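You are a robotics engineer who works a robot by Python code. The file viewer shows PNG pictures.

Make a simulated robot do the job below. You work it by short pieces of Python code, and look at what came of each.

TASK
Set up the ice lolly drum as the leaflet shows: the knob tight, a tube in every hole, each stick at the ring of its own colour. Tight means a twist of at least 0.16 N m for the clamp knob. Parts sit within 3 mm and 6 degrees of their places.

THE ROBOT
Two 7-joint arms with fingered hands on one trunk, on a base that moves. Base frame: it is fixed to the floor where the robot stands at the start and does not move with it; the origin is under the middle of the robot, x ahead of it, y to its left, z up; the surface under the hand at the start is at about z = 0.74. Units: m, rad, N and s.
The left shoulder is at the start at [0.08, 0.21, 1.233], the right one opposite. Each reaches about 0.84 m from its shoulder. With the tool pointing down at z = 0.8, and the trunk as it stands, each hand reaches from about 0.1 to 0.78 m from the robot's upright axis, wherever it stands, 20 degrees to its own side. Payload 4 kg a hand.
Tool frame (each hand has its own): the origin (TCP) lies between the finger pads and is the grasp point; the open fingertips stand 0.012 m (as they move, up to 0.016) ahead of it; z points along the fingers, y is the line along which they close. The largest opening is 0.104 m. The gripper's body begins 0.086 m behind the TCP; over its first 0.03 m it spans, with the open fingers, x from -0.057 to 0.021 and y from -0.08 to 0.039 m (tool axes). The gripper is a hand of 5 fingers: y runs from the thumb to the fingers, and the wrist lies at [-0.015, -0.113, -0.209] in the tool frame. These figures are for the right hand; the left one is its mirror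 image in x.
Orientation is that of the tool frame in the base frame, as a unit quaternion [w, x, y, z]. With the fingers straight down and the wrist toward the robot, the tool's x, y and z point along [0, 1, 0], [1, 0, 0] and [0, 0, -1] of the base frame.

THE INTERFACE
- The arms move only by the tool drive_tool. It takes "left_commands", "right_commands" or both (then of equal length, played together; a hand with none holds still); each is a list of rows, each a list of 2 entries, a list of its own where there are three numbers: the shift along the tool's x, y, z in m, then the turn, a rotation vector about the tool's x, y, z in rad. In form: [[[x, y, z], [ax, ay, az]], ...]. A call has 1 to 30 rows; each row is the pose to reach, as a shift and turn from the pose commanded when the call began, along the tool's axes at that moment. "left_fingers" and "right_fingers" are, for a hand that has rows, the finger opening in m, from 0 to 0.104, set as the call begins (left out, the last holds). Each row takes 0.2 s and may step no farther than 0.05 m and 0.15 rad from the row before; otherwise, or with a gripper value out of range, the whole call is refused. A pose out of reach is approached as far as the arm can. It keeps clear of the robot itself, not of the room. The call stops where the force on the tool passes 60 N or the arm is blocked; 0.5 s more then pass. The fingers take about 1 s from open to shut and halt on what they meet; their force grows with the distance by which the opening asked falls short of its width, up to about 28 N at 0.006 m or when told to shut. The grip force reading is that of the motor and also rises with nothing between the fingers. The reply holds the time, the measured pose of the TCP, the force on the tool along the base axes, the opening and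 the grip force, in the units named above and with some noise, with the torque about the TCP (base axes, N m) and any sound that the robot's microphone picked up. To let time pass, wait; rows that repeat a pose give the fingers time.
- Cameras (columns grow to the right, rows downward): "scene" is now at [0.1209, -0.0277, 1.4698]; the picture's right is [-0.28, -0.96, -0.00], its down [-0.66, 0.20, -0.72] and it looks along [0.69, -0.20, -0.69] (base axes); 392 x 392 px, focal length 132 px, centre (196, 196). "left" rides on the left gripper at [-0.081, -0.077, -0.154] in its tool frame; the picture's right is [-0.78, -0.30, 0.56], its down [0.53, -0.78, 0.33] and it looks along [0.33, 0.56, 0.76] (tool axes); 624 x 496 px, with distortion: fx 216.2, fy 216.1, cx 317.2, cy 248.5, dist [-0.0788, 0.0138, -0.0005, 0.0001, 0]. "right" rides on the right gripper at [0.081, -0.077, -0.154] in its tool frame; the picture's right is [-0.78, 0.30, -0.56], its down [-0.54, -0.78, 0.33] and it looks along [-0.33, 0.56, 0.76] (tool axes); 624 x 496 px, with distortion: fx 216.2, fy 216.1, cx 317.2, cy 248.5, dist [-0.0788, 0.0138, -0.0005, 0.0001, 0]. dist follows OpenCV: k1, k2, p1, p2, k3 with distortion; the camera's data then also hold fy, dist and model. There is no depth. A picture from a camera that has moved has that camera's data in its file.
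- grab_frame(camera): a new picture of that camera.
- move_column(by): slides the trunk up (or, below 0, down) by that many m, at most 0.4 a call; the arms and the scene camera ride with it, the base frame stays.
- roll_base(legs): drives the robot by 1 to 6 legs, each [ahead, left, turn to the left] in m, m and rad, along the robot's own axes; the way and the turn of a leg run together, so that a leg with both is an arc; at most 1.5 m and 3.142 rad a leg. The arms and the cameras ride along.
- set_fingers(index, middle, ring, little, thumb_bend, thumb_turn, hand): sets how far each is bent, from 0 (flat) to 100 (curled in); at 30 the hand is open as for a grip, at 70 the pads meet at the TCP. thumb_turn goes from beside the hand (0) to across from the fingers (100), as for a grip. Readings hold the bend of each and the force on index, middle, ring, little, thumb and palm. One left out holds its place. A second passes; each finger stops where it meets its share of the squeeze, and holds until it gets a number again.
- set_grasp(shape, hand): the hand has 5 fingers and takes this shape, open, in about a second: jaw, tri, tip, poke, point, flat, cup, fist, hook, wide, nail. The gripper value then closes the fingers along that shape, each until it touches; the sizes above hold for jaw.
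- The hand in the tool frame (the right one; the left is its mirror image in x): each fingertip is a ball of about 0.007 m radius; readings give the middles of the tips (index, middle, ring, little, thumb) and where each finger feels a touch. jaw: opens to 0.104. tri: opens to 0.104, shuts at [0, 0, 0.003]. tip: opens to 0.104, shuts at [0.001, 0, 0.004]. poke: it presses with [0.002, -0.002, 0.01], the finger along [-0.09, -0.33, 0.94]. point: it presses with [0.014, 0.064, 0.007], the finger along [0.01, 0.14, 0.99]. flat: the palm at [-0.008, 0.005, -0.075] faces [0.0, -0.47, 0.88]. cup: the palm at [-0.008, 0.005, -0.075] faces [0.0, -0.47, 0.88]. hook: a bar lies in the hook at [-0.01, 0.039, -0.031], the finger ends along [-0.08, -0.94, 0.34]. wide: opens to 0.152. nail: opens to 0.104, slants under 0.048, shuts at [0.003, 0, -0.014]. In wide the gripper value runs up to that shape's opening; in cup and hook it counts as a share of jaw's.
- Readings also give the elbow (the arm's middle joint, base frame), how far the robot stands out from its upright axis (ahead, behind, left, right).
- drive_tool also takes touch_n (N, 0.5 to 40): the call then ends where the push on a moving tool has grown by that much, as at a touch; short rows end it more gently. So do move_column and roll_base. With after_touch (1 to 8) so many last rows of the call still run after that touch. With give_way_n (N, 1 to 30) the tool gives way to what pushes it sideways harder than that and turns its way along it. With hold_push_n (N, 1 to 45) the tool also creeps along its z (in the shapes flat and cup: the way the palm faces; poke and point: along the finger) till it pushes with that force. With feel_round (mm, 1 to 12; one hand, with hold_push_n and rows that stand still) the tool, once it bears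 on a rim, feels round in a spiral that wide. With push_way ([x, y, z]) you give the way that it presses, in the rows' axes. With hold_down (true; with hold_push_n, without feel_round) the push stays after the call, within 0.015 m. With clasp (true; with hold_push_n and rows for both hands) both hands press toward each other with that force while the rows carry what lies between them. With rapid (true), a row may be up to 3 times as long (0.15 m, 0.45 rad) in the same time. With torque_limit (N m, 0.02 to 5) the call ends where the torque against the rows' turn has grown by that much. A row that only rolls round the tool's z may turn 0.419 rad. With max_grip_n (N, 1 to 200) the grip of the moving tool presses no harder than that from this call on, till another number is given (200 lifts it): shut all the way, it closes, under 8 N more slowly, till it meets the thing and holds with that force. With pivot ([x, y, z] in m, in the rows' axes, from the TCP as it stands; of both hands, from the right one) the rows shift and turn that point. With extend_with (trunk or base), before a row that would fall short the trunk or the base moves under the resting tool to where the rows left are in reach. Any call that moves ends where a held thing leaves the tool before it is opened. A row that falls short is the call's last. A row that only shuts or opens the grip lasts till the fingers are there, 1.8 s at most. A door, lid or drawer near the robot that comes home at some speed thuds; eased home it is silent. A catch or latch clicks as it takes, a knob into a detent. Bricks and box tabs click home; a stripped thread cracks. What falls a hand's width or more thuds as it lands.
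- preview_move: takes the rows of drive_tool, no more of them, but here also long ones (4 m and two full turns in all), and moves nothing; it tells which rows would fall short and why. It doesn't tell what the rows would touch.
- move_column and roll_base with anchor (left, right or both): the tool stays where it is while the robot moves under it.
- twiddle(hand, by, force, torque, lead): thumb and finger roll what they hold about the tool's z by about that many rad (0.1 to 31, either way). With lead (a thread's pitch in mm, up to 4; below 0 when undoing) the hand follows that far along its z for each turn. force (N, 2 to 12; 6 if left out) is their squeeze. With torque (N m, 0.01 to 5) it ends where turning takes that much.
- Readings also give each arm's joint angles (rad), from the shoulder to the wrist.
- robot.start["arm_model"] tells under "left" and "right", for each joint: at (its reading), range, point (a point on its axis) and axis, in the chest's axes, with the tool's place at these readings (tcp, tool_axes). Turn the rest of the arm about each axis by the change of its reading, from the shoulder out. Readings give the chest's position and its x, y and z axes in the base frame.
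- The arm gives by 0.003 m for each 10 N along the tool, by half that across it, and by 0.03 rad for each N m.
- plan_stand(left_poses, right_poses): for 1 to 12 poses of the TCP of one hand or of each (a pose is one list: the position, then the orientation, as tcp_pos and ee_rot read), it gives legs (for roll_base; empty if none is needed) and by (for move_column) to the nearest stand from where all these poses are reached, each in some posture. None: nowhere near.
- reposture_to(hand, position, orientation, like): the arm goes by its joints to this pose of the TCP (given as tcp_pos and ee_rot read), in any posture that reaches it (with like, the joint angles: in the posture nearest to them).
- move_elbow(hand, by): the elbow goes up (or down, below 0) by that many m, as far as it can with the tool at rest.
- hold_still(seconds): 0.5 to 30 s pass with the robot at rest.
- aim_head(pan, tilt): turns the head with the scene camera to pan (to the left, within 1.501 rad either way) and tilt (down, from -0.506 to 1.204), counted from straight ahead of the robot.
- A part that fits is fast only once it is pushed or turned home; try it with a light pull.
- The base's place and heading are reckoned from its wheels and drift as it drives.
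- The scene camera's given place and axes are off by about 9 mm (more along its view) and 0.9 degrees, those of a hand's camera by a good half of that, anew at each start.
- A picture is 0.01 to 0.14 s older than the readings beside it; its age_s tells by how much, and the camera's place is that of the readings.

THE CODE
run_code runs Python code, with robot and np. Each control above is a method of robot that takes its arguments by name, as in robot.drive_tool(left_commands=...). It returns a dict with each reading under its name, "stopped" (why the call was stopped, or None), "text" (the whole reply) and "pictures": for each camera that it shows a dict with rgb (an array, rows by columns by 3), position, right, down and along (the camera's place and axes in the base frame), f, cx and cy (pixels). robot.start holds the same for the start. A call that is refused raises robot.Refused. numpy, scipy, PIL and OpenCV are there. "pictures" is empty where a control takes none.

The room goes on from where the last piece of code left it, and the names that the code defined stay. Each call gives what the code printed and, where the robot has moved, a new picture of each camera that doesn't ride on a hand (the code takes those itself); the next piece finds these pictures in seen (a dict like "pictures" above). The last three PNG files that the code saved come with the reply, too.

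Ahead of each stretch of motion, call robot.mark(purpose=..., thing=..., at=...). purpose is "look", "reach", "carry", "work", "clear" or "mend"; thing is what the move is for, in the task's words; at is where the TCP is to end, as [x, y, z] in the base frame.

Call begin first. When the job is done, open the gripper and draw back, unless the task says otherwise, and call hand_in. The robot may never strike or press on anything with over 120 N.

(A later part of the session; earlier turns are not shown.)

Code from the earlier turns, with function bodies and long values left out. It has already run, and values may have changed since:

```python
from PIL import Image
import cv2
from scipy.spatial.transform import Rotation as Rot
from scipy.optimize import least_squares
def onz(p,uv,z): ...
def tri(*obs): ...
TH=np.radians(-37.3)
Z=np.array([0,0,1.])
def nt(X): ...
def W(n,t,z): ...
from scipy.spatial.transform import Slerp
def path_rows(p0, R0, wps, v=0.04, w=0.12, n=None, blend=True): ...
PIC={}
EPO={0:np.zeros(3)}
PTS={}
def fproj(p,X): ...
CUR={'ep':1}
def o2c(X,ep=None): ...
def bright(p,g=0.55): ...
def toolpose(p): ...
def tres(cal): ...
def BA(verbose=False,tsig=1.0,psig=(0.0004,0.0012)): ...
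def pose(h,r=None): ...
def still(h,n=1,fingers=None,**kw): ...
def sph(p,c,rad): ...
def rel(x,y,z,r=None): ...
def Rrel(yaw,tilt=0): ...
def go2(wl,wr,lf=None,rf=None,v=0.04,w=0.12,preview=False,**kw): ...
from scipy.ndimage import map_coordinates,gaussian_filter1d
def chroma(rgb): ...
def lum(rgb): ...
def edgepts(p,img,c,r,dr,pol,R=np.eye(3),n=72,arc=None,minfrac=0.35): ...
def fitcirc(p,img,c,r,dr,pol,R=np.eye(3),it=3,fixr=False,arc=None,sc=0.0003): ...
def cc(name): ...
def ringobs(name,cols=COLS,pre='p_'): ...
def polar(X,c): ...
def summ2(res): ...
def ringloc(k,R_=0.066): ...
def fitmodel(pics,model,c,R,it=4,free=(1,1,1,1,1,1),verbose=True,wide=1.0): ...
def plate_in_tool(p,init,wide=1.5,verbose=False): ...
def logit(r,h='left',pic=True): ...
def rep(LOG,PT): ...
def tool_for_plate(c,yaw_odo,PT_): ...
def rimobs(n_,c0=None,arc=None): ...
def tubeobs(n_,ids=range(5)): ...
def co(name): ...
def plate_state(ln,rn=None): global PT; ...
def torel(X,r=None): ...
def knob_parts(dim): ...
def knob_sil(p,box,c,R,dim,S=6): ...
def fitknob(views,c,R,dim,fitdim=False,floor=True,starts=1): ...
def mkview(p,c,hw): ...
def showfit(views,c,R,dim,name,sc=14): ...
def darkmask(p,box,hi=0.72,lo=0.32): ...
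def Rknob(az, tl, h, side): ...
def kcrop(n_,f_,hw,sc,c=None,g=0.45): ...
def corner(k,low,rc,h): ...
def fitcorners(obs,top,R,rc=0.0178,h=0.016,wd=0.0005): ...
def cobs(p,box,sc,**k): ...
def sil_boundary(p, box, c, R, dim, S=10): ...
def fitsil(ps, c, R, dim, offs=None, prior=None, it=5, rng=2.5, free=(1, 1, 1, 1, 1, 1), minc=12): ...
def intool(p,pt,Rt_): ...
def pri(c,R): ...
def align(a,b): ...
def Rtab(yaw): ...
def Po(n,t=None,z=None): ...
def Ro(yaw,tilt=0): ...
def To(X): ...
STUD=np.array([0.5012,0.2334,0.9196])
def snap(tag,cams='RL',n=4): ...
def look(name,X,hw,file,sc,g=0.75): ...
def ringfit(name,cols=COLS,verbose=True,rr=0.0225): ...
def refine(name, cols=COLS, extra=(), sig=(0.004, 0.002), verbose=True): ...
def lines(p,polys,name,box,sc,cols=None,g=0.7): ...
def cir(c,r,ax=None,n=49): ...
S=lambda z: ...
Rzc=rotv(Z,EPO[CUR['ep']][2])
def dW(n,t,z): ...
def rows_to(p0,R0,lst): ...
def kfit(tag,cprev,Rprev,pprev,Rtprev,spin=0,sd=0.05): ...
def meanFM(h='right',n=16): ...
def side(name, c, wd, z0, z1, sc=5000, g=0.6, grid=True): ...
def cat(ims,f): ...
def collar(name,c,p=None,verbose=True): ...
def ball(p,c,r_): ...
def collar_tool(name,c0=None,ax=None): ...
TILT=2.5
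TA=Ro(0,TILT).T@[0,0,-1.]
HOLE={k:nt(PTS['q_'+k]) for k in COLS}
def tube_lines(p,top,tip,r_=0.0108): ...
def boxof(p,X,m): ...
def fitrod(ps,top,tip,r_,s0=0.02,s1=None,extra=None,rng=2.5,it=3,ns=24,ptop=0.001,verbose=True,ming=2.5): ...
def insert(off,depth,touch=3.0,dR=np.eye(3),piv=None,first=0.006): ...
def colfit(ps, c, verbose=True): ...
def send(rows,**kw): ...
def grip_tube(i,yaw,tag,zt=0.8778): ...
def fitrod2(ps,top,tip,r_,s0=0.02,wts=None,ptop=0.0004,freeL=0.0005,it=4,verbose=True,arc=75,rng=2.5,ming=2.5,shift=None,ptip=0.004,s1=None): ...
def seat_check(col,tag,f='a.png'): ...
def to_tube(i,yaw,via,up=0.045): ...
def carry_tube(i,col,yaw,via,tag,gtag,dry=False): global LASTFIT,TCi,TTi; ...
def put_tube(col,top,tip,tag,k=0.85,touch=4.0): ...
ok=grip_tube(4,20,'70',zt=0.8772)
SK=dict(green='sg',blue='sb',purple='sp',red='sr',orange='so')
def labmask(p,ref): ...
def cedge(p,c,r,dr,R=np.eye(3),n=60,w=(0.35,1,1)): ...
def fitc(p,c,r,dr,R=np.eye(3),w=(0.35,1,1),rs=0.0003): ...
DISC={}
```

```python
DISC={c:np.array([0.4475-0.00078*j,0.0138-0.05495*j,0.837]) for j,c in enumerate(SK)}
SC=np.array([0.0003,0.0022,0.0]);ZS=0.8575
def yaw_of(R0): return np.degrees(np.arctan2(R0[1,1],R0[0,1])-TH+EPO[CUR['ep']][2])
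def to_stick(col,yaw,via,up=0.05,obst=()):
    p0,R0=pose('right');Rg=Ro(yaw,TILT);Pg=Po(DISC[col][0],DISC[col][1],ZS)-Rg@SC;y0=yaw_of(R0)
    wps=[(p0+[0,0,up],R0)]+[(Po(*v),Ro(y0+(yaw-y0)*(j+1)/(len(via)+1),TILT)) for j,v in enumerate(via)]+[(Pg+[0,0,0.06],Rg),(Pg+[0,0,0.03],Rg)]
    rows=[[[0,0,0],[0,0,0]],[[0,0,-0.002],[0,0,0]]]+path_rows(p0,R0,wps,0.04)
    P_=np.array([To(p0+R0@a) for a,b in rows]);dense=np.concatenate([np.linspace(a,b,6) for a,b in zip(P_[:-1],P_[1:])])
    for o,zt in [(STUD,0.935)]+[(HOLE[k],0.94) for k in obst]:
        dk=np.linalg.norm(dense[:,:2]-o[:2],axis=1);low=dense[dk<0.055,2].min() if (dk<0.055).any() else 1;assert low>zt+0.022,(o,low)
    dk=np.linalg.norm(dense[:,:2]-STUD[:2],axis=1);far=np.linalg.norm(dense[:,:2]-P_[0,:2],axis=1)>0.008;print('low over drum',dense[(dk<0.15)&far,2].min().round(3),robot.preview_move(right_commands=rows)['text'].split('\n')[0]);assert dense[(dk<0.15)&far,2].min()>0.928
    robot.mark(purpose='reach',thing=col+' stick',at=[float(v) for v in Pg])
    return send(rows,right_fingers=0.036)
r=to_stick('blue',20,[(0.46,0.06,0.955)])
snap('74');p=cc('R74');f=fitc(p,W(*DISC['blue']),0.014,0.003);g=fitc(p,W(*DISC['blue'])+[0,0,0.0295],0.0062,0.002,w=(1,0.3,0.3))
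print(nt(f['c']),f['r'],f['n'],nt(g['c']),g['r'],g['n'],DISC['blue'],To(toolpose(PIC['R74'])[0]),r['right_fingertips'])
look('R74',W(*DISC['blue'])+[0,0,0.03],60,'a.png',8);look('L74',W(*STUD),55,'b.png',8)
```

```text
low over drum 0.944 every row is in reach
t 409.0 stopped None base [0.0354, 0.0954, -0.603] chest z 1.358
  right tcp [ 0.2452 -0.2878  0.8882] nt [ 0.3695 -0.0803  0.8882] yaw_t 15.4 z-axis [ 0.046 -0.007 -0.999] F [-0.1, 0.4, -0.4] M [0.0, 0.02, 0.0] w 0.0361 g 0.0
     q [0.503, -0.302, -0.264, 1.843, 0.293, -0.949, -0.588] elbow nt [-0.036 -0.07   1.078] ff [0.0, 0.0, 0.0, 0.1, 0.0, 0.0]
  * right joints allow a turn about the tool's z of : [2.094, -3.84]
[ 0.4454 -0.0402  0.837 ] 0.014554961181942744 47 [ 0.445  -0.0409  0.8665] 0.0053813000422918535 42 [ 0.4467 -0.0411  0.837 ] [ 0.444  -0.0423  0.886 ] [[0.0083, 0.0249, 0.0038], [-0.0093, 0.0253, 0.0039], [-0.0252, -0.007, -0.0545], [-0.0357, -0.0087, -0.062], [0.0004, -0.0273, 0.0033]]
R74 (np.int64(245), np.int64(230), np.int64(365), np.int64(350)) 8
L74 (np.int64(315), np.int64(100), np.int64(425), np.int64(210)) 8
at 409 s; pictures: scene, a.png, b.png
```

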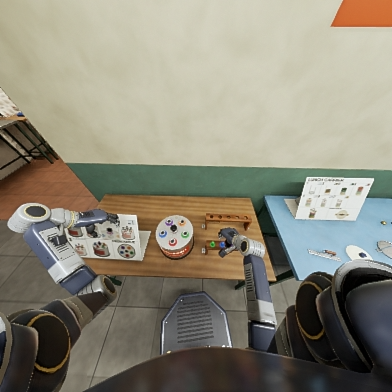

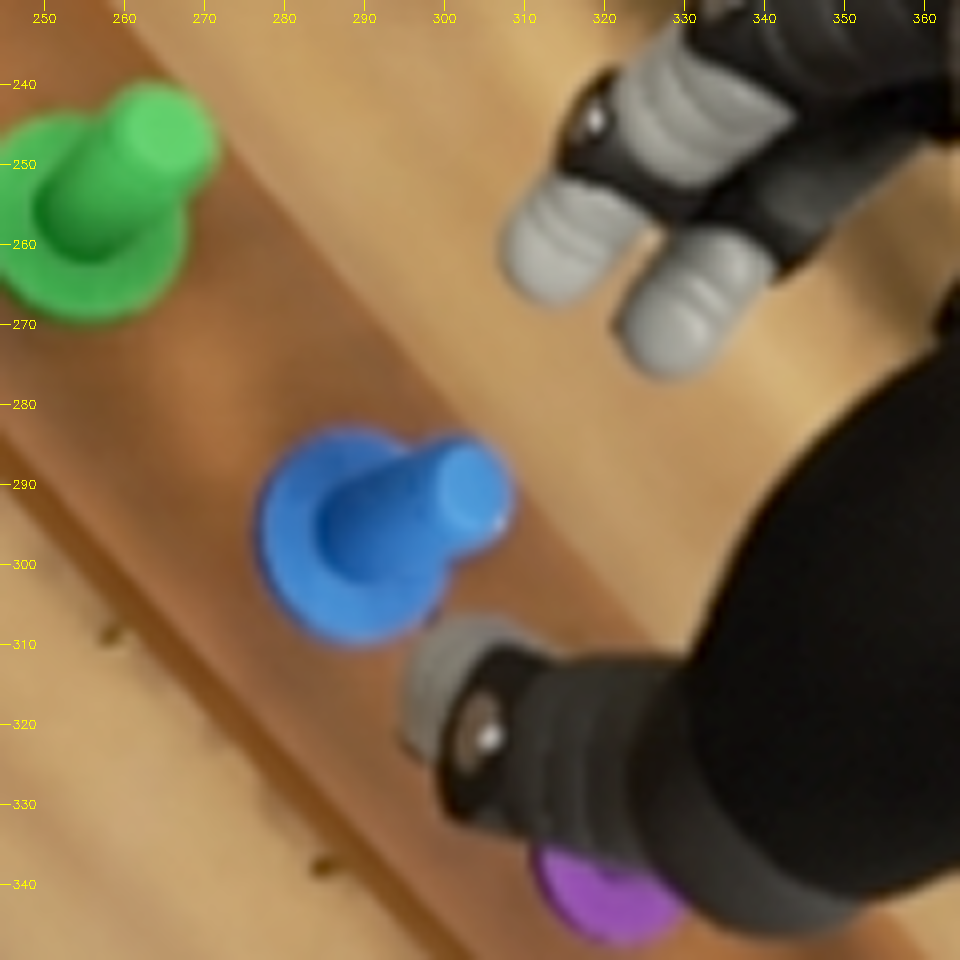

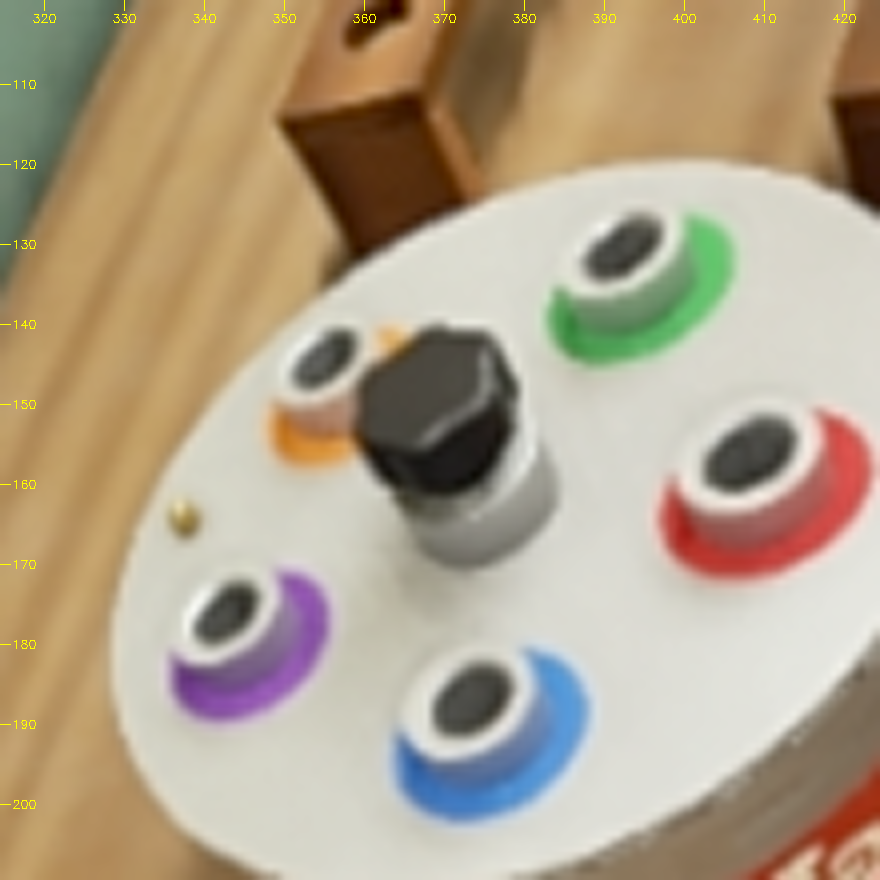

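```python
def grip_stick(col,yaw,tag):
    p=cc('R'+tag);f=fitc(p,W(*DISC[col]),0.0143,0.003);c=nt(f['c']);assert np.linalg.norm(c[:2]-DISC[col][:2])<0.0035 and f['n']>30
    p0,R0=toolpose(PIC['R'+tag]);Rg=Ro(yaw,TILT);Pg=Po(c[0]+0.0002,c[1],ZS)-Rg@SC;print('disc',c,'to',To(Pg))
    h=p0[2]-ZS;lst=[(Pg+[0,0,z],Rg) for z in[h*0.8,h*0.45,h*0.15,0.0]]
    r=send(rows_to(p0,R0,lst),right_fingers=0.028)
    r=still('right',6,0.0,max_grip_n=5);print(r['right_fingertips'])
    t=r.get('right_touch');ok=t is not None and all(t[j] is not None for j in(0,1,4));print('grip ok',ok);return ok,c
ok,dc=grip_stick('blue',20,'74')
snap('75');print(To(toolpose(PIC['R75'])[0]))
look('R75',W(*DISC['blue'])+[0,0,0.015],45,'a.png',10);look('L75',W(*DISC['blue'])+[0,0,0.015],25,'b.png',16)
```

```text
disc [ 0.4454 -0.0402  0.837 ] to [ 0.4436 -0.0413  0.8574]
t 410.2 stopped None base [0.0353, 0.0954, -0.603] chest z 1.358
  right tcp [ 0.2468 -0.288   0.8599] nt [ 0.3708 -0.0795  0.8599] yaw_t 16.1 z-axis [ 0.044 -0.021 -0.999] F [-0.1, 0.2, -0.3] M [0.0, 0.04, 0.02] w 0.0281 g 0.0
     q [0.49, -0.307, -0.255, 1.751, 0.314, -0.852, -0.637] elbow nt [-0.041 -0.073  1.079] ff [0.0, 0.0, 0.1, 0.0, 0.0, 0.0]
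  * right joints allow a turn about the tool's z of : [2.094, -3.84]
t 412.4 stopped None base [0.0354, 0.0954, -0.603] chest z 1.358
  right tcp [ 0.2468 -0.2879  0.8602] nt [ 0.3708 -0.0795  0.8602] yaw_t 16.1 z-axis [ 0.044 -0.021 -0.999] F [-0.2, -0.2, 0.4] M [-0.03, -0.02, 0.01] w 0.0056 g 4.8
     q [0.49, -0.307, -0.255, 1.751, 0.314, -0.852, -0.635] elbow nt [-0.041 -0.073  1.079] ff [1.5, 3.8, 0.1, 0.0, 4.5, 0.0]
  * left_mean force : [-0.03, 0.02, -0.03]
  * right_mean force : [0.05, -0.07, 0.29]
  * right_touch : [[0.0052, 0.0052, 0.0041], [-0.0043, 0.0053, 0.0033], None, None, [-0.0001, -0.0064, 0.0036]]
  * right joints allow a turn about the tool's z of : [2.094, -3.84]
[[0.008, 0.01, 0.0048], [-0.0081, 0.0085, 0.005], [-0.0253, -0.0057, -0.0627], [-0.0359, -0.0068, -0.0668], [-0.0005, -0.0121, 0.0028]]
grip ok True
[ 0.4436 -0.0406  0.8578]
R75 (np.int64(269), np.int64(243), np.int64(359), np.int64(333)) 10
L75 (np.int64(412), np.int64(49), np.int64(462), np.int64(99)) 16
at 412 s; pictures: scene, a.png, b.png
```

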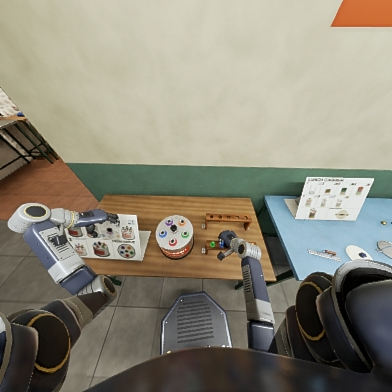

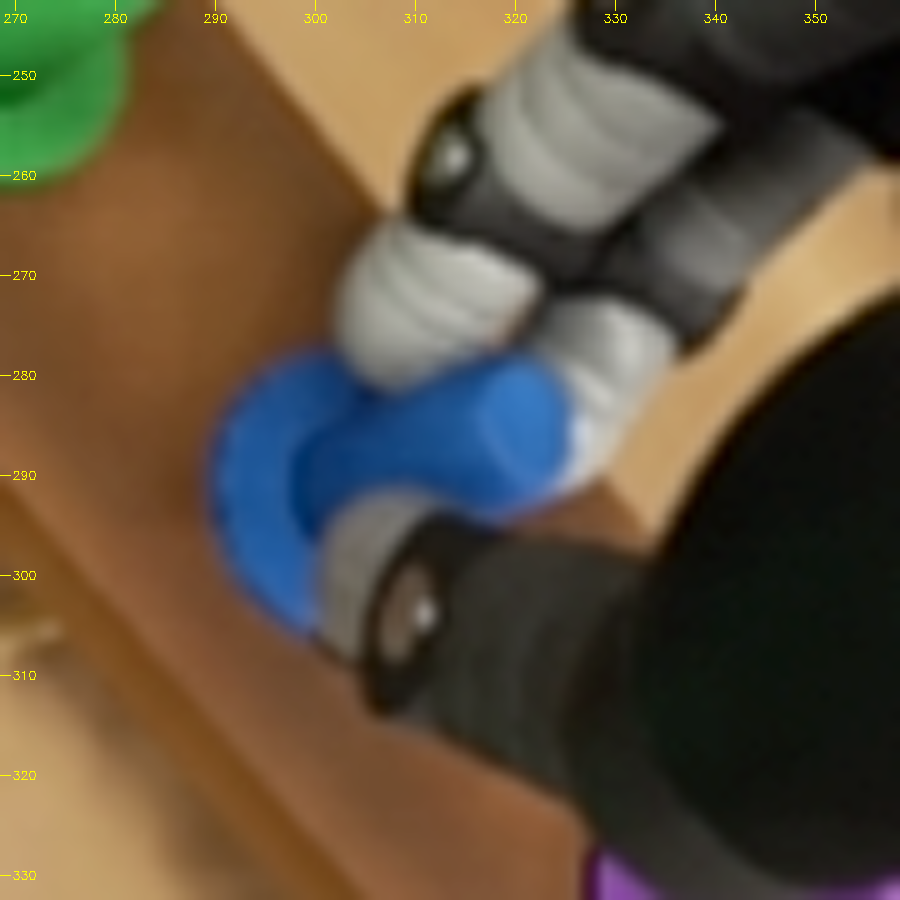

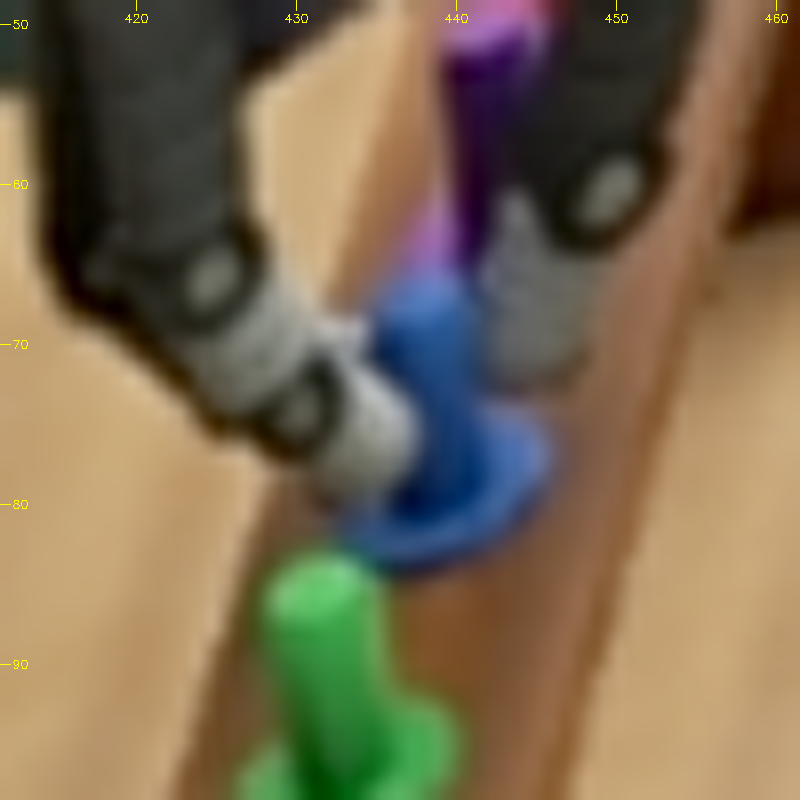

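```python
LS=0.095
def carry_stick(col,yaw,via,tag,dc,obst=()):
    global SDi,STi
    p0,R0=pose('right');SDi=R0.T@(Po(*dc)-p0);SDi[:2]=0.5*SDi[:2]+0.5*(SC+TA*SDi[2])[:2];STi=SDi+R0.T@[0,0,-1.]*LS;y0=yaw_of(R0);print('disc in tool',SDi)
    Rh=Ro(yaw,TILT);Ph=Po(HOLE[col][0],HOLE[col][1],0.9063+0.012)-Rh@STi
    wps=[(p0+[0,0,0.135],R0)]+[(Po(*v)+[0,0,STi[2]],Ro(y0+(yaw-y0)*(j+1)/len(via),TILT)) for j,v in enumerate(via)]+[(Ph+[0,0,0.012],Rh),(Ph,Rh)]
    rows=[[(R0.T@[0,0,0.003]).tolist(),[0,0,0]]]+path_rows(p0,R0,wps,0.033)
    tips=np.array([To(p0+R0@a+R0@Rot.from_rotvec(b).as_matrix()@STi) for a,b in rows]);dense=np.concatenate([np.linspace(a,b,6) for a,b in zip(tips[:-1],tips[1:])])
    inrack=dense[(dense[:,2]<0.837)];stray=np.linalg.norm(inrack[:,:2]-tips[0,:2],axis=1).max();dk=np.linalg.norm(dense[:,:2]-STUD[:2],axis=1)
    for o,zt,rad in [(STUD,0.935,0.035)]+[(HOLE[k],0.94,0.03) for k in obst]+[(DISC[k],0.867,0.025) for k in SK if k!=col]:
        d=np.linalg.norm(dense[:,:2]-o[:2],axis=1);low=dense[d<rad,2].min() if (d<rad).any() else 1;assert low>zt+0.014,(o,low)
    lowd=dense[(dk<0.125)&(np.linalg.norm(dense[:,:2]-HOLE[col][:2],axis=1)>0.012),2].min();pv=robot.preview_move(right_commands=rows)['text'].split('\n')[0]
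    print('rows',len(rows),'stray mm',(stray*1e3).round(1),'low over drum',lowd.round(3),pv);assert stray<0.002 and lowd>0.921 and 'every row' in pv
    robot.mark(purpose='carry',thing=col+' stick',at=[float(v) for v in Po(HOLE[col][0],HOLE[col][1],0.93)])
    r=send(rows);snap(tag);p1,R1=toolpose(PIC['R'+tag])
    qR,xR=refine('R'+tag);qL,xL=refine('L'+tag)
    t0,t1=o2c(p1+R1@SDi)+xR[3:],o2c(p1+R1@STi)+xR[3:];print('model',nt(t0),nt(t1),'off',((nt(t1)-HOLE[col])*1e3).round(1))
    P_=[cir(t0,0.014),np.array([t0,t1]),cir(t0+[0,0,0.03],0.0062),cir(W(HOLE[col][0],HOLE[col][1],0.9063),0.0152)]
    lines(qR,P_,'a.png',boxof(qR,[t0+[0,0,0.03],t1],25),9);lines(qL,P_,'b.png',boxof(qL,[t0+[0,0,0.03],t1],18),7)
    return qR,qL,t0,t1
S_=carry_stick('blue',20,[(0.45,0.02,0.935),(0.478,0.285,0.963)],'76',dc)
```

```text
disc in tool [0.     0.001  0.0209]
rows 20 stray mm 0.0 low over drum 0.945 every row is in reach
t 416.8 stopped None base [0.0353, 0.0954, -0.603] chest z 1.3581
  right tcp [ 0.4972 -0.0571  1.0329] nt [0.4301 0.2559 1.0329] yaw_t 15.9 z-axis [ 0.036 -0.017 -0.999] F [0.1, -0.2, -0.2] M [-0.01, 0.0, 0.01] w 0.0053 g 5.3
     q [-0.367, 0.679, -0.738, 1.429, -0.072, -1.487, 0.853] elbow nt [ 0.225 -0.052  1.114] ff [1.8, 3.4, 0.1, 0.1, 4.9, 0.0]
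  * right_touch : [[0.0049, 0.0067, 0.0047], [-0.0055, 0.005, 0.0044], None, None, [0.0001, -0.0058, 0.0029]]
  * right joints allow a turn about the tool's z of : [1.745, -2.443]
R76 ['green', 'red', 'blue'] rot [-0.02 -0.02 -0.1 ] shift nt mm [-0.1  1.7  0. ] res [ 0.  0. -0. -0.  0.  0.]
L76 ['green', 'red', 'blue', 'purple'] rot [ 0.05 -0.11 -0.03] shift nt mm [ 0.9  1.7 -0.5] res [ 0.  0.  0.  0. -0.  0. -0. -0.]
model [0.4829 0.2993 1.0104] [0.482  0.299  0.9154] off [ 0.2  2.6 23. ]
at 417 s; pictures: scene, a.png, b.png
```

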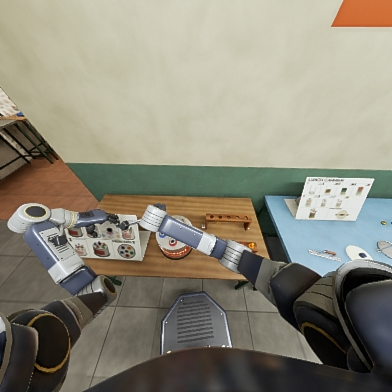

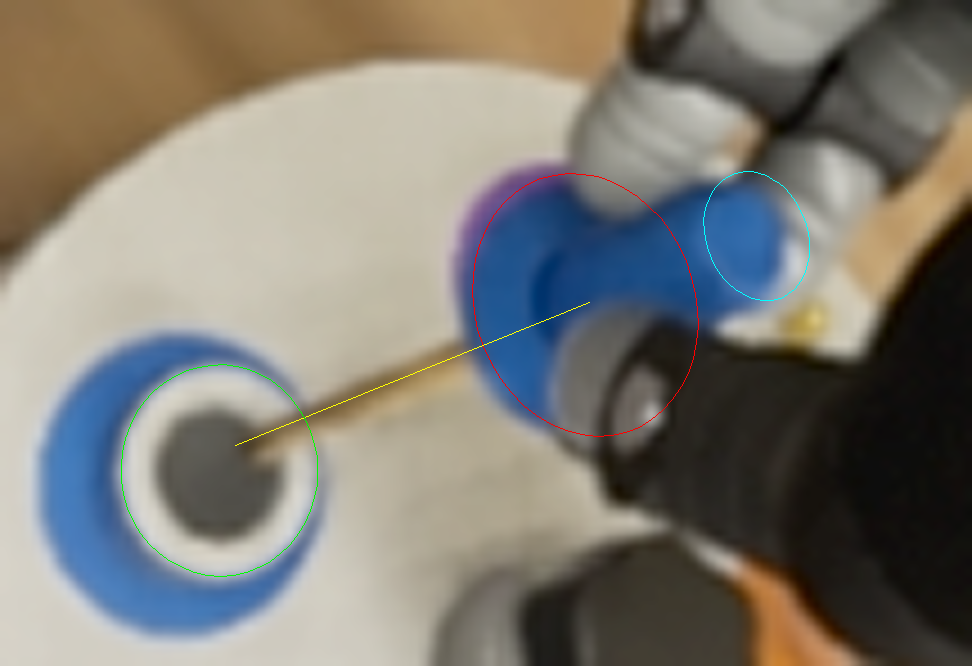

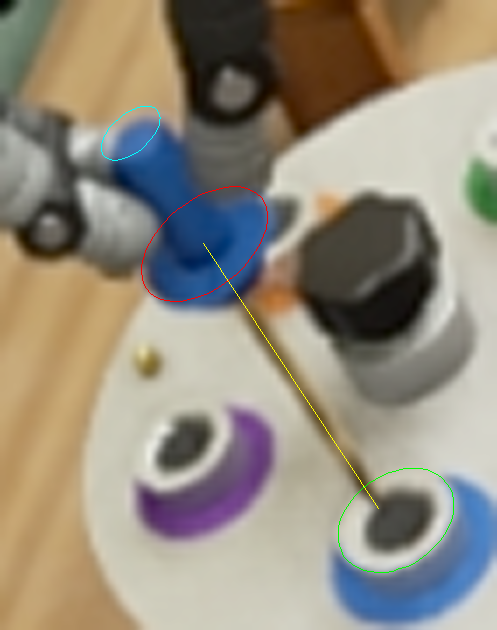

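```python
def stickfit(qR,qL,t0,t1,col,files=True):
    top,tip=fitrod2([qR,qL],t0,t1,0.0024,s0=0.035,s1=0.075,ptop=0.001,freeL=0.0002,rng=2.0,arc=1,ptip=0.003)
    print('disc off',((nt(top)-HOLE[col])*1e3).round(1)[:2],'tip off',((nt(tip)-HOLE[col])*1e3).round(1)[:2]);return top,tip
def shaft(p,t0,t1,ss):
    # centre line of the wooden shaft: darkest/most brown band across the model line
    lab=cv2.cvtColor(p['rgb'],cv2.COLOR_RGB2LAB).astype(float);a=(t1-t0)/np.linalg.norm(t1-t0);u=np.cross(a,t0-p['position']);u/=np.linalg.norm(u);xs=np.linspace(-0.008,0.008,65);out=[]
    for s in ss:
        uv=fproj(p,t0+a*s+xs[:,None]*u);v=np.array([map_coordinates(lab[...,c],[uv[:,1],uv[:,0]],order=1) for c in range(3)]).T
        bg=np.linspace(v[:6].mean(0),v[-6:].mean(0),65);d=np.linalg.norm((v-bg)*[0.4,1.5,1.5],axis=1)
        if np.linalg.norm((v[:6].mean(0)-v[-6:].mean(0))*[0.4,1.5,1.5])>0.45*d.max() or d.max()<10: continue
        w=np.clip(np.minimum(d,0.6*d.max())-0.3*d.max(),0,None);out.append((s,(w@xs)/w.sum(),(w>0).sum()*0.00025))
    return np.array(out).reshape(-1,3),u
qR,qL,t0,t1=S_
for p in(qR,qL):
    o,u=shaft(p,t0,t1,np.linspace(0.03,0.085,12));print(nt(u).round(2),(o*1e3).round(1).tolist())
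def discfit(p,t0,ax=None):
    return fitc(p,t0,0.0143,0.003,rs=0.0001)
f=discfit(qR,t0);print(nt(f['c']),f['r'],f['n']);f=discfit(qL,t0);print(nt(f['c']),f['r'],f['n'])
for n in['R76','L76']:
    p=qR if n[0]=='R' else qL;f=fitcirc(p,lum(p['rgb']),W(HOLE['blue'][0],HOLE['blue'][1],0.9063),0.0092,0.002,1,sc=0.0004);print('bore',((nt(f['c'])-HOLE['blue'])*1e3).round(1),f['r'],f['n'])
```

```text
[-0.39 -0.92  0.01] [[30.0, 0.4, 5.5], [35.0, 0.8, 6.0], [40.0, 0.8, 6.2], [45.0, 0.6, 6.0], [50.0, 0.7, 6.2], [55.0, 0.5, 6.2], [60.0, 0.7, 6.0], [65.0, 0.6, 5.2], [70.0, 0.7, 6.5]]
[-0.73 -0.68  0.01] [[30.0, 0.2, 5.5], [35.0, 0.2, 5.5], [40.0, 0.3, 5.2], [45.0, 0.5, 5.5], [50.0, 0.5, 5.5], [55.0, 0.3, 5.8], [60.0, 0.3, 6.0], [75.0, 0.5, 6.2], [80.0, 0.3, 5.2], [85.0, 0.1, 5.5]]
[0.4818 0.3011 1.0104] 0.014338000780999966 30
[0.4807 0.3011 1.0104] 0.014278233106644013 26
bore [-0.7 -0.3 13.9] 0.009908060358491918 67
bore [-1.2  0.3 13.9] 0.009372143254881166 69
at 417 s; pictures: none, as the robot has not moved
```

```python
def stick_axis(qR,qL,t0,t1,col):
    A=[];b=[]
    for p in(qR,qL):
        o,u=shaft(p,t0,t1,np.linspace(0.03,0.085,12))
        for s,x,w in o:
            if 0.004<w<0.0075: k=s/LS;A.append(np.r_[u[:2]*(1-k),u[:2]*k]/0.0005);b.append(x/0.0005)
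    n=len(b);A+=list(np.diag([1/0.001]*2+[1/0.003]*2));b+=[0]*4;x=np.linalg.lstsq(np.array(A),np.array(b),rcond=None)[0]
    top,tip=t0+np.r_[x[:2],0],t1+np.r_[x[2:],0];print('n',n,'disc off',((nt(top)-HOLE[col])*1e3).round(1)[:2],'tip off',((nt(tip)-HOLE[col])*1e3).round(1)[:2]);return top,tip
def lower_stick(col,S_,tag):
    top,tip=stick_axis(*S_,col);assert np.linalg.norm(nt(top-tip)[:2])<0.008
    a=Rzc.T@(top-tip);a/=np.linalg.norm(a);dR=align(a,Z);p0,R0=pose('right');Rn=dR@R0
    off=(nt(top)-HOLE[col])[:2]*0.9;pa=p0+R0@SDi-Rn@SDi+dW(-off[0],-off[1],0);d=top[2]-0.9093-0.009
    lst=[((p0+pa)/2-[0,0,0.002],Slerp([0,1],Rot.from_matrix([R0,Rn]))(0.5).as_matrix())]+[(pa-[0,0,d*s],Rn) for s in[0.07,0.17,0.33,0.52,0.71,0.86,0.96,1]]
    r=send(rows_to(p0,R0,lst));snap(tag);return near_check(col,tag)
def near_check(col,tag):
    p1,R1=toolpose(PIC['R'+tag]);qR,xR=refine('R'+tag);qL,xL=refine('L'+tag);t0=o2c(p1+R1@SDi)+xR[3:];print('model disc',nt(t0),'off',((nt(t0)-HOLE[col])*1e3).round(1))
    c=W(HOLE[col][0],HOLE[col][1],t0[2]);P_=[cir(c,0.014),cir(c-[0,0,0.003],0.014),cir(c+[0,0,0.0295],0.0062),cir(W(HOLE[col][0],HOLE[col][1],0.9063),0.0152)]
    u=fproj(qR,c[None])[0].astype(int);v=fproj(qL,c[None])[0].astype(int)
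    cat([lines(qR,P_,None,(u[0]-30,u[1]-28,u[0]+30,u[1]+32),10),lines(qL,P_,None,(v[0]-18,v[1]-22,v[0]+22,v[1]+18),15)],'a.png');return qR,qL,t0
N_=lower_stick('blue',S_,'77')
```

```text
n 19 disc off [1.  2.5] tip off [0.7 1.5]
t 419.0 stopped None base [0.0354, 0.0954, -0.603] chest z 1.358
  right tcp [ 0.4954 -0.0598  0.9398] nt [0.4303 0.2526 0.9398] yaw_t 15.9 z-axis [ 0.042 -0.012 -0.999] F [0.5, 0.1, 0.0] M [-0.01, -0.01, 0.02] w 0.0053 g 5.1
     q [-0.354, 0.543, -0.766, 1.278, -0.164, -1.23, 0.925] elbow nt [ 0.195 -0.068  1.093] ff [1.9, 3.5, 0.0, 0.0, 4.8, 0.0]
  * right_touch : [[0.0053, 0.0058, 0.0036], [-0.0042, 0.0048, 0.004], None, None, [0.0008, -0.0064, 0.0028]]
  * right joints allow a turn about the tool's z of : [1.571, -2.269]
R77 ['green', 'red', 'blue'] rot [ 0.01 -0.07 -0.24] shift nt mm [0.9 1.7 1. ] res [ 0.  0. -0.  0.  0. -0.]
L77 ['green', 'red', 'blue'] rot [ 0.1  -0.11 -0.04] shift nt mm [ 1.1  1.8 -0.3] res [ 0.   0.   0.  -0.  -0.1  0. ]
model disc [0.4818 0.2964 0.9188] off [-0.1  0.  26.4]
at 419 s; pictures: scene, a.png
```

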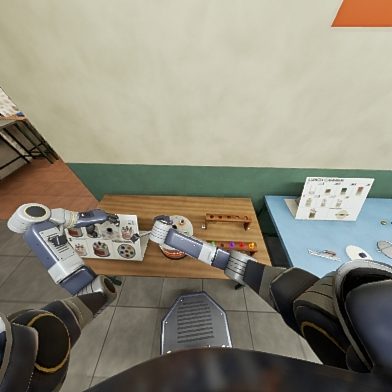

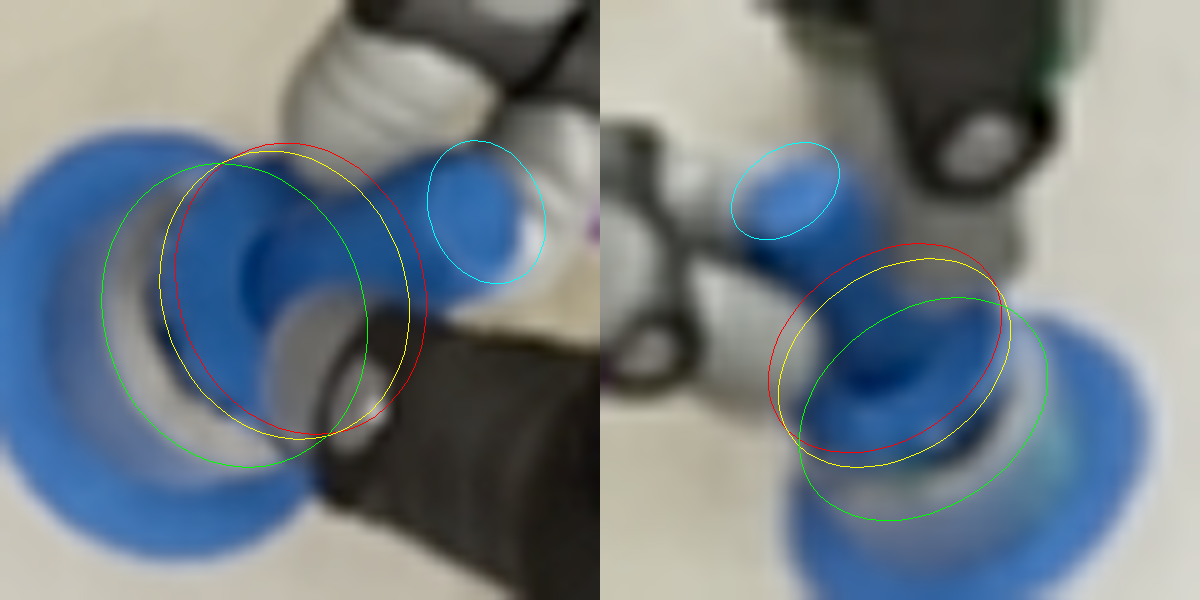

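```python
def seat_stick(col,N_,tag,extra=(0,0)):
    t0=N_[2];off=(nt(t0)-HOLE[col])[:2]+extra;off=off*(0.9 if np.linalg.norm(off)>0.0007 else 0);p0,R0=pose('right');pa=p0+dW(-off[0],-off[1],0);d=t0[2]-0.9093+0.004
    lst=[(pa-[0,0,d*s],R0) for s in[0.15,0.4,0.6,0.75,0.88,1]]
    r=send(rows_to(p0,R0,lst),touch_n=1.5);snap(tag);return near_check(col,tag)
N_=seat_stick('blue',N_,'78')
```

```text
t 420.9 stopped stopped in row 6 (right hand): the force on the tool changed by as much as was asked; the commanded pose now lies on the row's line, as far along as the tool got base [0.0354, 0.0954, -0.603] chest z 1.358
  right tcp [ 0.4953 -0.0586  0.9312] nt [0.4295 0.2535 0.9312] yaw_t 15.9 z-axis [ 0.043 -0.01  -0.999] F [0.4, -0.4, 0.1] M [-0.01, 0.0, -0.04] w 0.0051 g 5.1
     q [-0.356, 0.534, -0.768, 1.255, -0.175, -1.204, 0.935] elbow nt [ 0.195 -0.069  1.093] ff [2.2, 3.7, 0.0, 0.0, 5.1, 0.1]
  * right_touch : [[0.0035, 0.0061, 0.0041], [-0.0044, 0.0052, 0.0041], None, None, [-0.0004, -0.0064, 0.0029]]
  * right joints allow a turn about the tool's z of : [1.396, -2.269]
  * stopped in row 6 (right hand) : the force on the tool changed by as much as was asked; the commanded pose now lies on the row's line, as far along as the tool got
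R78 ['green', 'red', 'blue'] rot [ 0.01 -0.13 -0.23] shift nt mm [-0.4  1.5  0.5] res [ 0.  -0.  -0.1  0.   0.1 -0. ]
L78 ['green', 'red', 'blue'] rot [ 0.09 -0.18 -0.06] shift nt mm [ 1.2  1.5 -0.2] res [ 0.   0.   0.1  0.  -0.1 -0. ]
model disc [0.4818 0.2958 0.9093] off [-0.  -0.6 16.9]
at 421 s; pictures: scene, a.png
```

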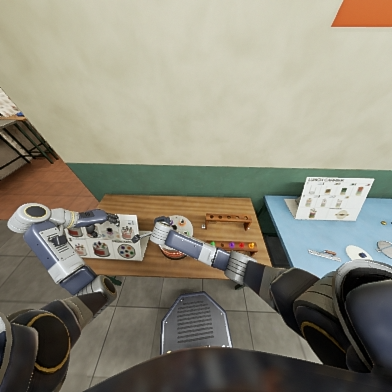

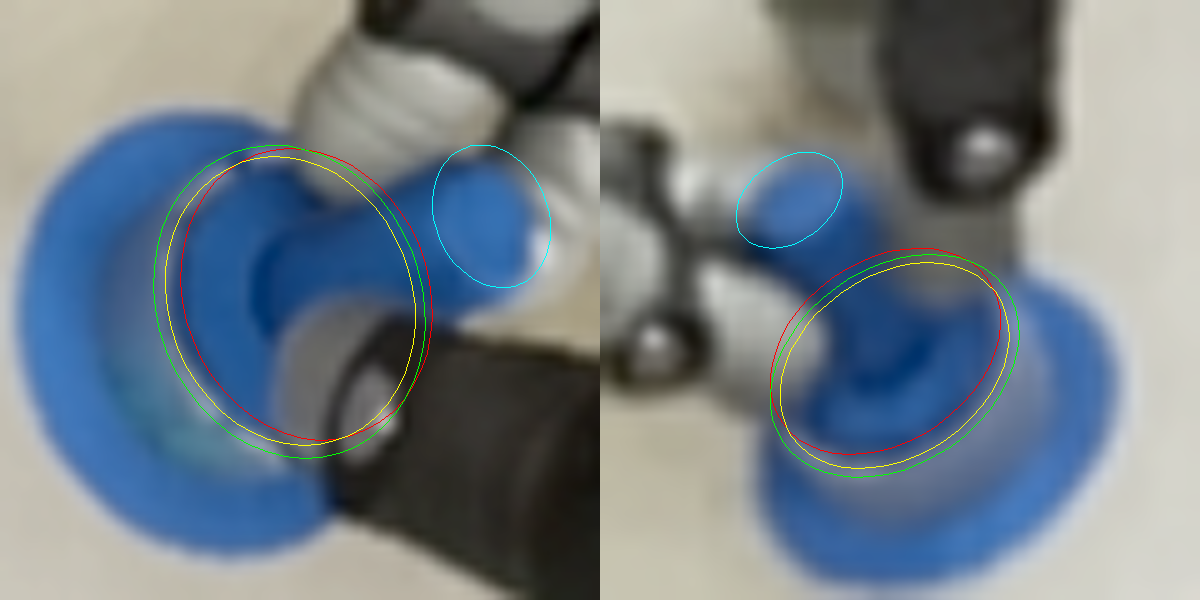

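```python
r=to_stick('purple',20,[(0.46,0.12,0.975)],up=0.052)
snap('79');look('L79',W(*STUD),55,'c.png',8)
ok,dc=grip_stick('purple',20,'79')
if ok: S_=carry_stick('purple',10,[(0.46,-0.04,0.925),(0.56,0.16,0.935),(0.558,0.255,0.935)],'80',dc,obst=['blue'])
```

```text
low over drum 0.968 every row is in reach
t 426.3 stopped None base [0.0353, 0.0954, -0.603] chest z 1.3576
  right tcp [ 0.2091 -0.3292  0.888 ] nt [ 0.3658 -0.1352  0.888 ] yaw_t 15.8 z-axis [ 0.044 -0.011 -0.999] F [0.0, 0.4, -0.2] M [0.02, 0.02, -0.01] w 0.0349 g 0.1
     q [0.428, -0.255, -0.012, 1.822, 0.463, -1.035, -0.771] elbow nt [-0.03  -0.08   1.074] ff [0.1, 0.0, 0.1, 0.1, 0.0, 0.1]
  * right joints allow a turn about the tool's z of : [2.094, -3.665]
L79 (np.int64(315), np.int64(100), np.int64(425), np.int64(210)) 8
disc [ 0.4454 -0.0958  0.837 ] to [ 0.4437 -0.0969  0.8574]
t 427.4 stopped None base [0.0354, 0.0954, -0.603] chest z 1.3577
  right tcp [ 0.2077 -0.3259  0.8584] nt [ 0.3627 -0.1334  0.8584] yaw_t 15.9 z-axis [ 0.042 -0.02  -0.999] F [0.6, 0.4, 0.3] M [0.01, 0.02, 0.02] w 0.0296 g 0.1
     q [0.475, -0.272, -0.049, 1.735, 0.485, -0.939, -0.843] elbow nt [-0.033 -0.07   1.078] ff [0.1, 0.1, 0.0, 0.0, 0.0, 0.0]
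  * right joints allow a turn about the tool's z of : [2.094, -3.665]
t 429.9 stopped None base [0.0353, 0.0954, -0.603] chest z 1.3577
  right tcp [ 0.2077 -0.3259  0.8587] nt [ 0.3627 -0.1334  0.8587] yaw_t 15.9 z-axis [ 0.042 -0.022 -0.999] F [0.8, -0.2, -0.9] M [-0.01, 0.03, -0.01] w 0.0079 g 4.0
     q [0.475, -0.272, -0.049, 1.737, 0.483, -0.939, -0.843] elbow nt [-0.033 -0.07   1.078] ff [2.6, 1.7, 0.0, 0.1, 3.1, 0.0]
  * left_mean force : [-0.04, -0.15, 0.12]
  * right_mean force : [0.46, -0.22, 0.22]
  * right_touch : [[0.0038, 0.0039, 0.0039], [-0.0067, 0.0057, 0.0026], None, None, [-0.0011, -0.0075, 0.0021]]
  * right joints allow a turn about the tool's z of : [2.094, -3.665]
[[0.0087, 0.0071, 0.0039], [-0.0093, 0.01, 0.0039], [-0.0242, -0.0065, -0.0616], [-0.0357, -0.0066, -0.0675], [0.0002, -0.0123, 0.0019]]
grip ok True
disc in tool [-0.      0.002   0.0219]
rows 20 stray mm 0.0 low over drum 0.93 every row is in reach
t 435.0 stopped None base [0.0354, 0.0954, -0.603] chest z 1.3582
  right tcp [ 0.5355 -0.1285  1.0354] nt [0.5038 0.2223 1.0354] yaw_t 5.9 z-axis [ 0.035 -0.022 -0.999] F [-0.2, 0.2, 0.0] M [0.0, 0.0, 0.0] w 0.0081 g 3.8
     q [-0.407, 0.73, -0.51, 1.269, -0.162, -1.44, 0.817] elbow nt [ 0.231 -0.041  1.124] ff [1.1, 1.6, 0.0, 0.0, 2.6, 0.0]
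  * right_touch : [[0.0039, 0.0037, 0.0031], [-0.0059, 0.005, 0.0028], None, None, [-0.0012, -0.0068, 0.0017]]
  * right joints allow a turn about the tool's z of : [1.396, -2.269]
R80 ['orange', 'green', 'red', 'blue', 'purple'] rot [-0.05 -0.03 -0.12] shift nt mm [0.5 0.4 0.3] res [-0.  -0.   0.   0.1 -0.1 -0.1  0.   0.   0.   0. ]
L80 ['orange', 'green', 'red', 'blue', 'purple'] rot [ 0.05 -0.1   0.01] shift nt mm [ 0.8  1.9 -0.4] res [-0.1  0.   0.1 -0.   0.   0.  -0.   0.   0.1 -0. ]
model [0.5592 0.2715 1.0127] [0.5586 0.272  0.9177] off [ 3.2  0.7 25.4]
at 435 s; pictures: scene, c.png, a.png, b.png
```

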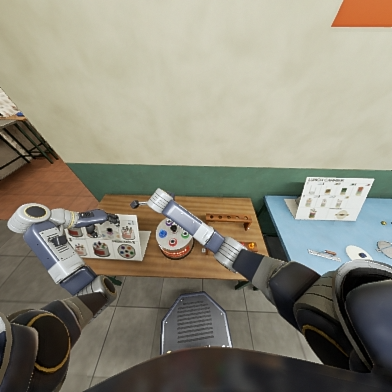

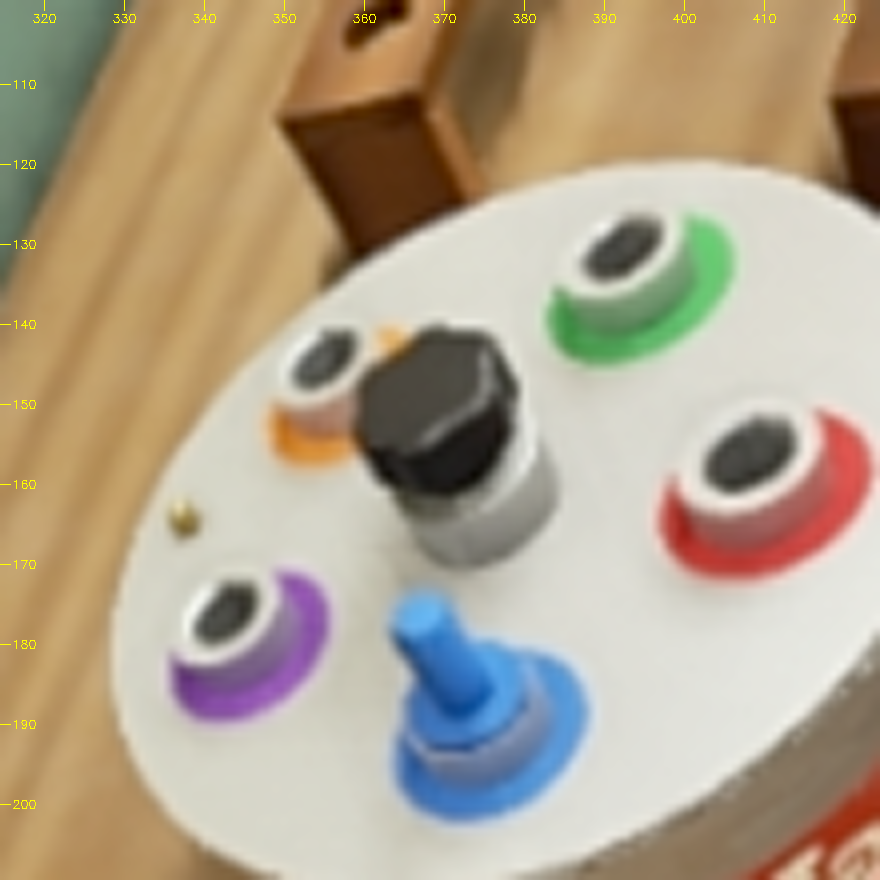

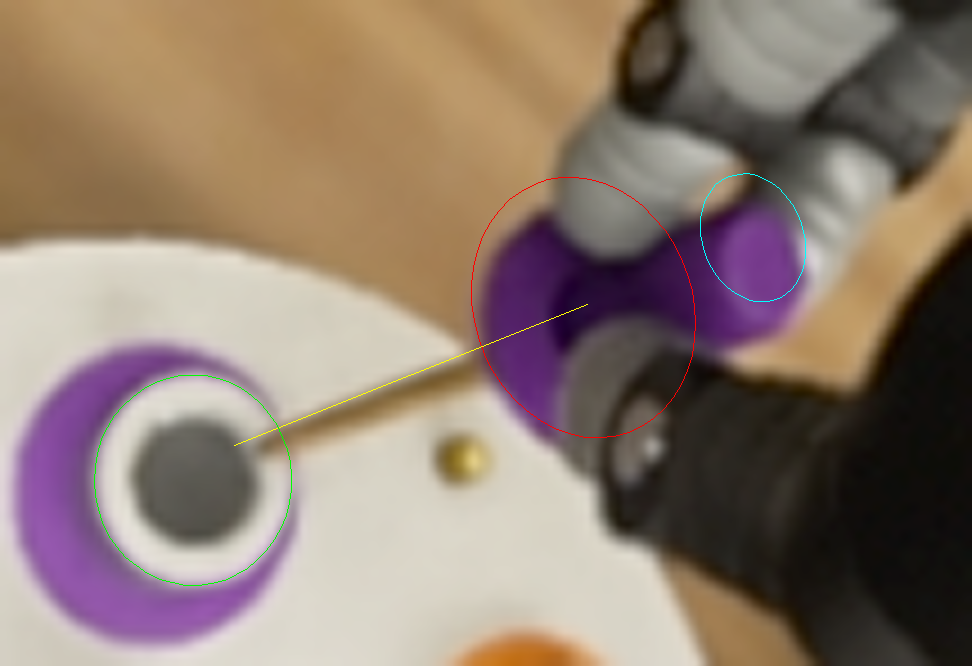

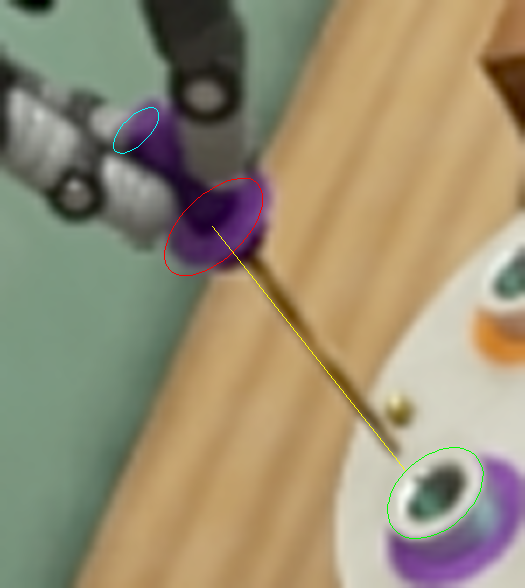

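```python
def stick_axis(qR,qL,t0,t1,col,draw=False):
    t0=t0.copy();t1=t1.copy();s0,s1=t0.copy(),t1.copy()
    for it in range(2):
        A=[];b=[]
        for p in(qR,qL):
            o,u=shaft(p,t0,t1,np.linspace(0.025,0.082,14))
            for s,x,w in o:
                if 0.004<w<0.0075: k=s/LS;A.append(np.r_[u[:2]*(1-k),u[:2]*k]/0.0007);b.append(x/0.0007)
        n=len(b);f=fitc(qR,t0-[0,0,0.003],0.0141,0.003,rs=0.00005)
        if f and f['n']>=18: A+=list(np.eye(4)[:2]/0.0008);b+=list((f['c']-t0)[:2]/0.0008)
        A+=list(np.eye(4)[:2]/0.002)+list((np.eye(4)[2:]-np.eye(4)[:2])/0.002);b+=list((s0-t0)[:2]/0.002)+list(((s1-s0)-(t1-t0))[:2]/0.002)
        x=np.linalg.lstsq(np.array(A),np.array(b),rcond=None)[0];t0=t0+np.r_[x[:2],0];t1=t1+np.r_[x[2:],0]
    print('n',n,'disc fit',((nt(f['c'])-HOLE[col])*1e3).round(1)[:2],f['n'],'disc off',((nt(t0)-HOLE[col])*1e3).round(1)[:2],'tip off',((nt(t1)-HOLE[col])*1e3).round(1)[:2])
    if draw:
        P_=[cir(t0-[0,0,0.003],0.014),np.array([t0,t1]),cir(t0+(t0-t1)/LS*0.028,0.0058),cir(W(HOLE[col][0],HOLE[col][1],0.9063),0.0152)]
        lines(qR,P_,'a.png',boxof(qR,[t0+[0,0,0.03],t1],25),9);lines(qL,P_,'b.png',boxof(qL,[t0+[0,0,0.03],t1],18),7)
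    return t0,t1
stick_axis(*S_,'purple',True)
```

```text
n 18 disc fit [ 3.6 -3.4] 24 disc off [ 4.1 -2.7] tip off [ 4.8 -2.4]
at 435 s; pictures: a.png, b.png
```

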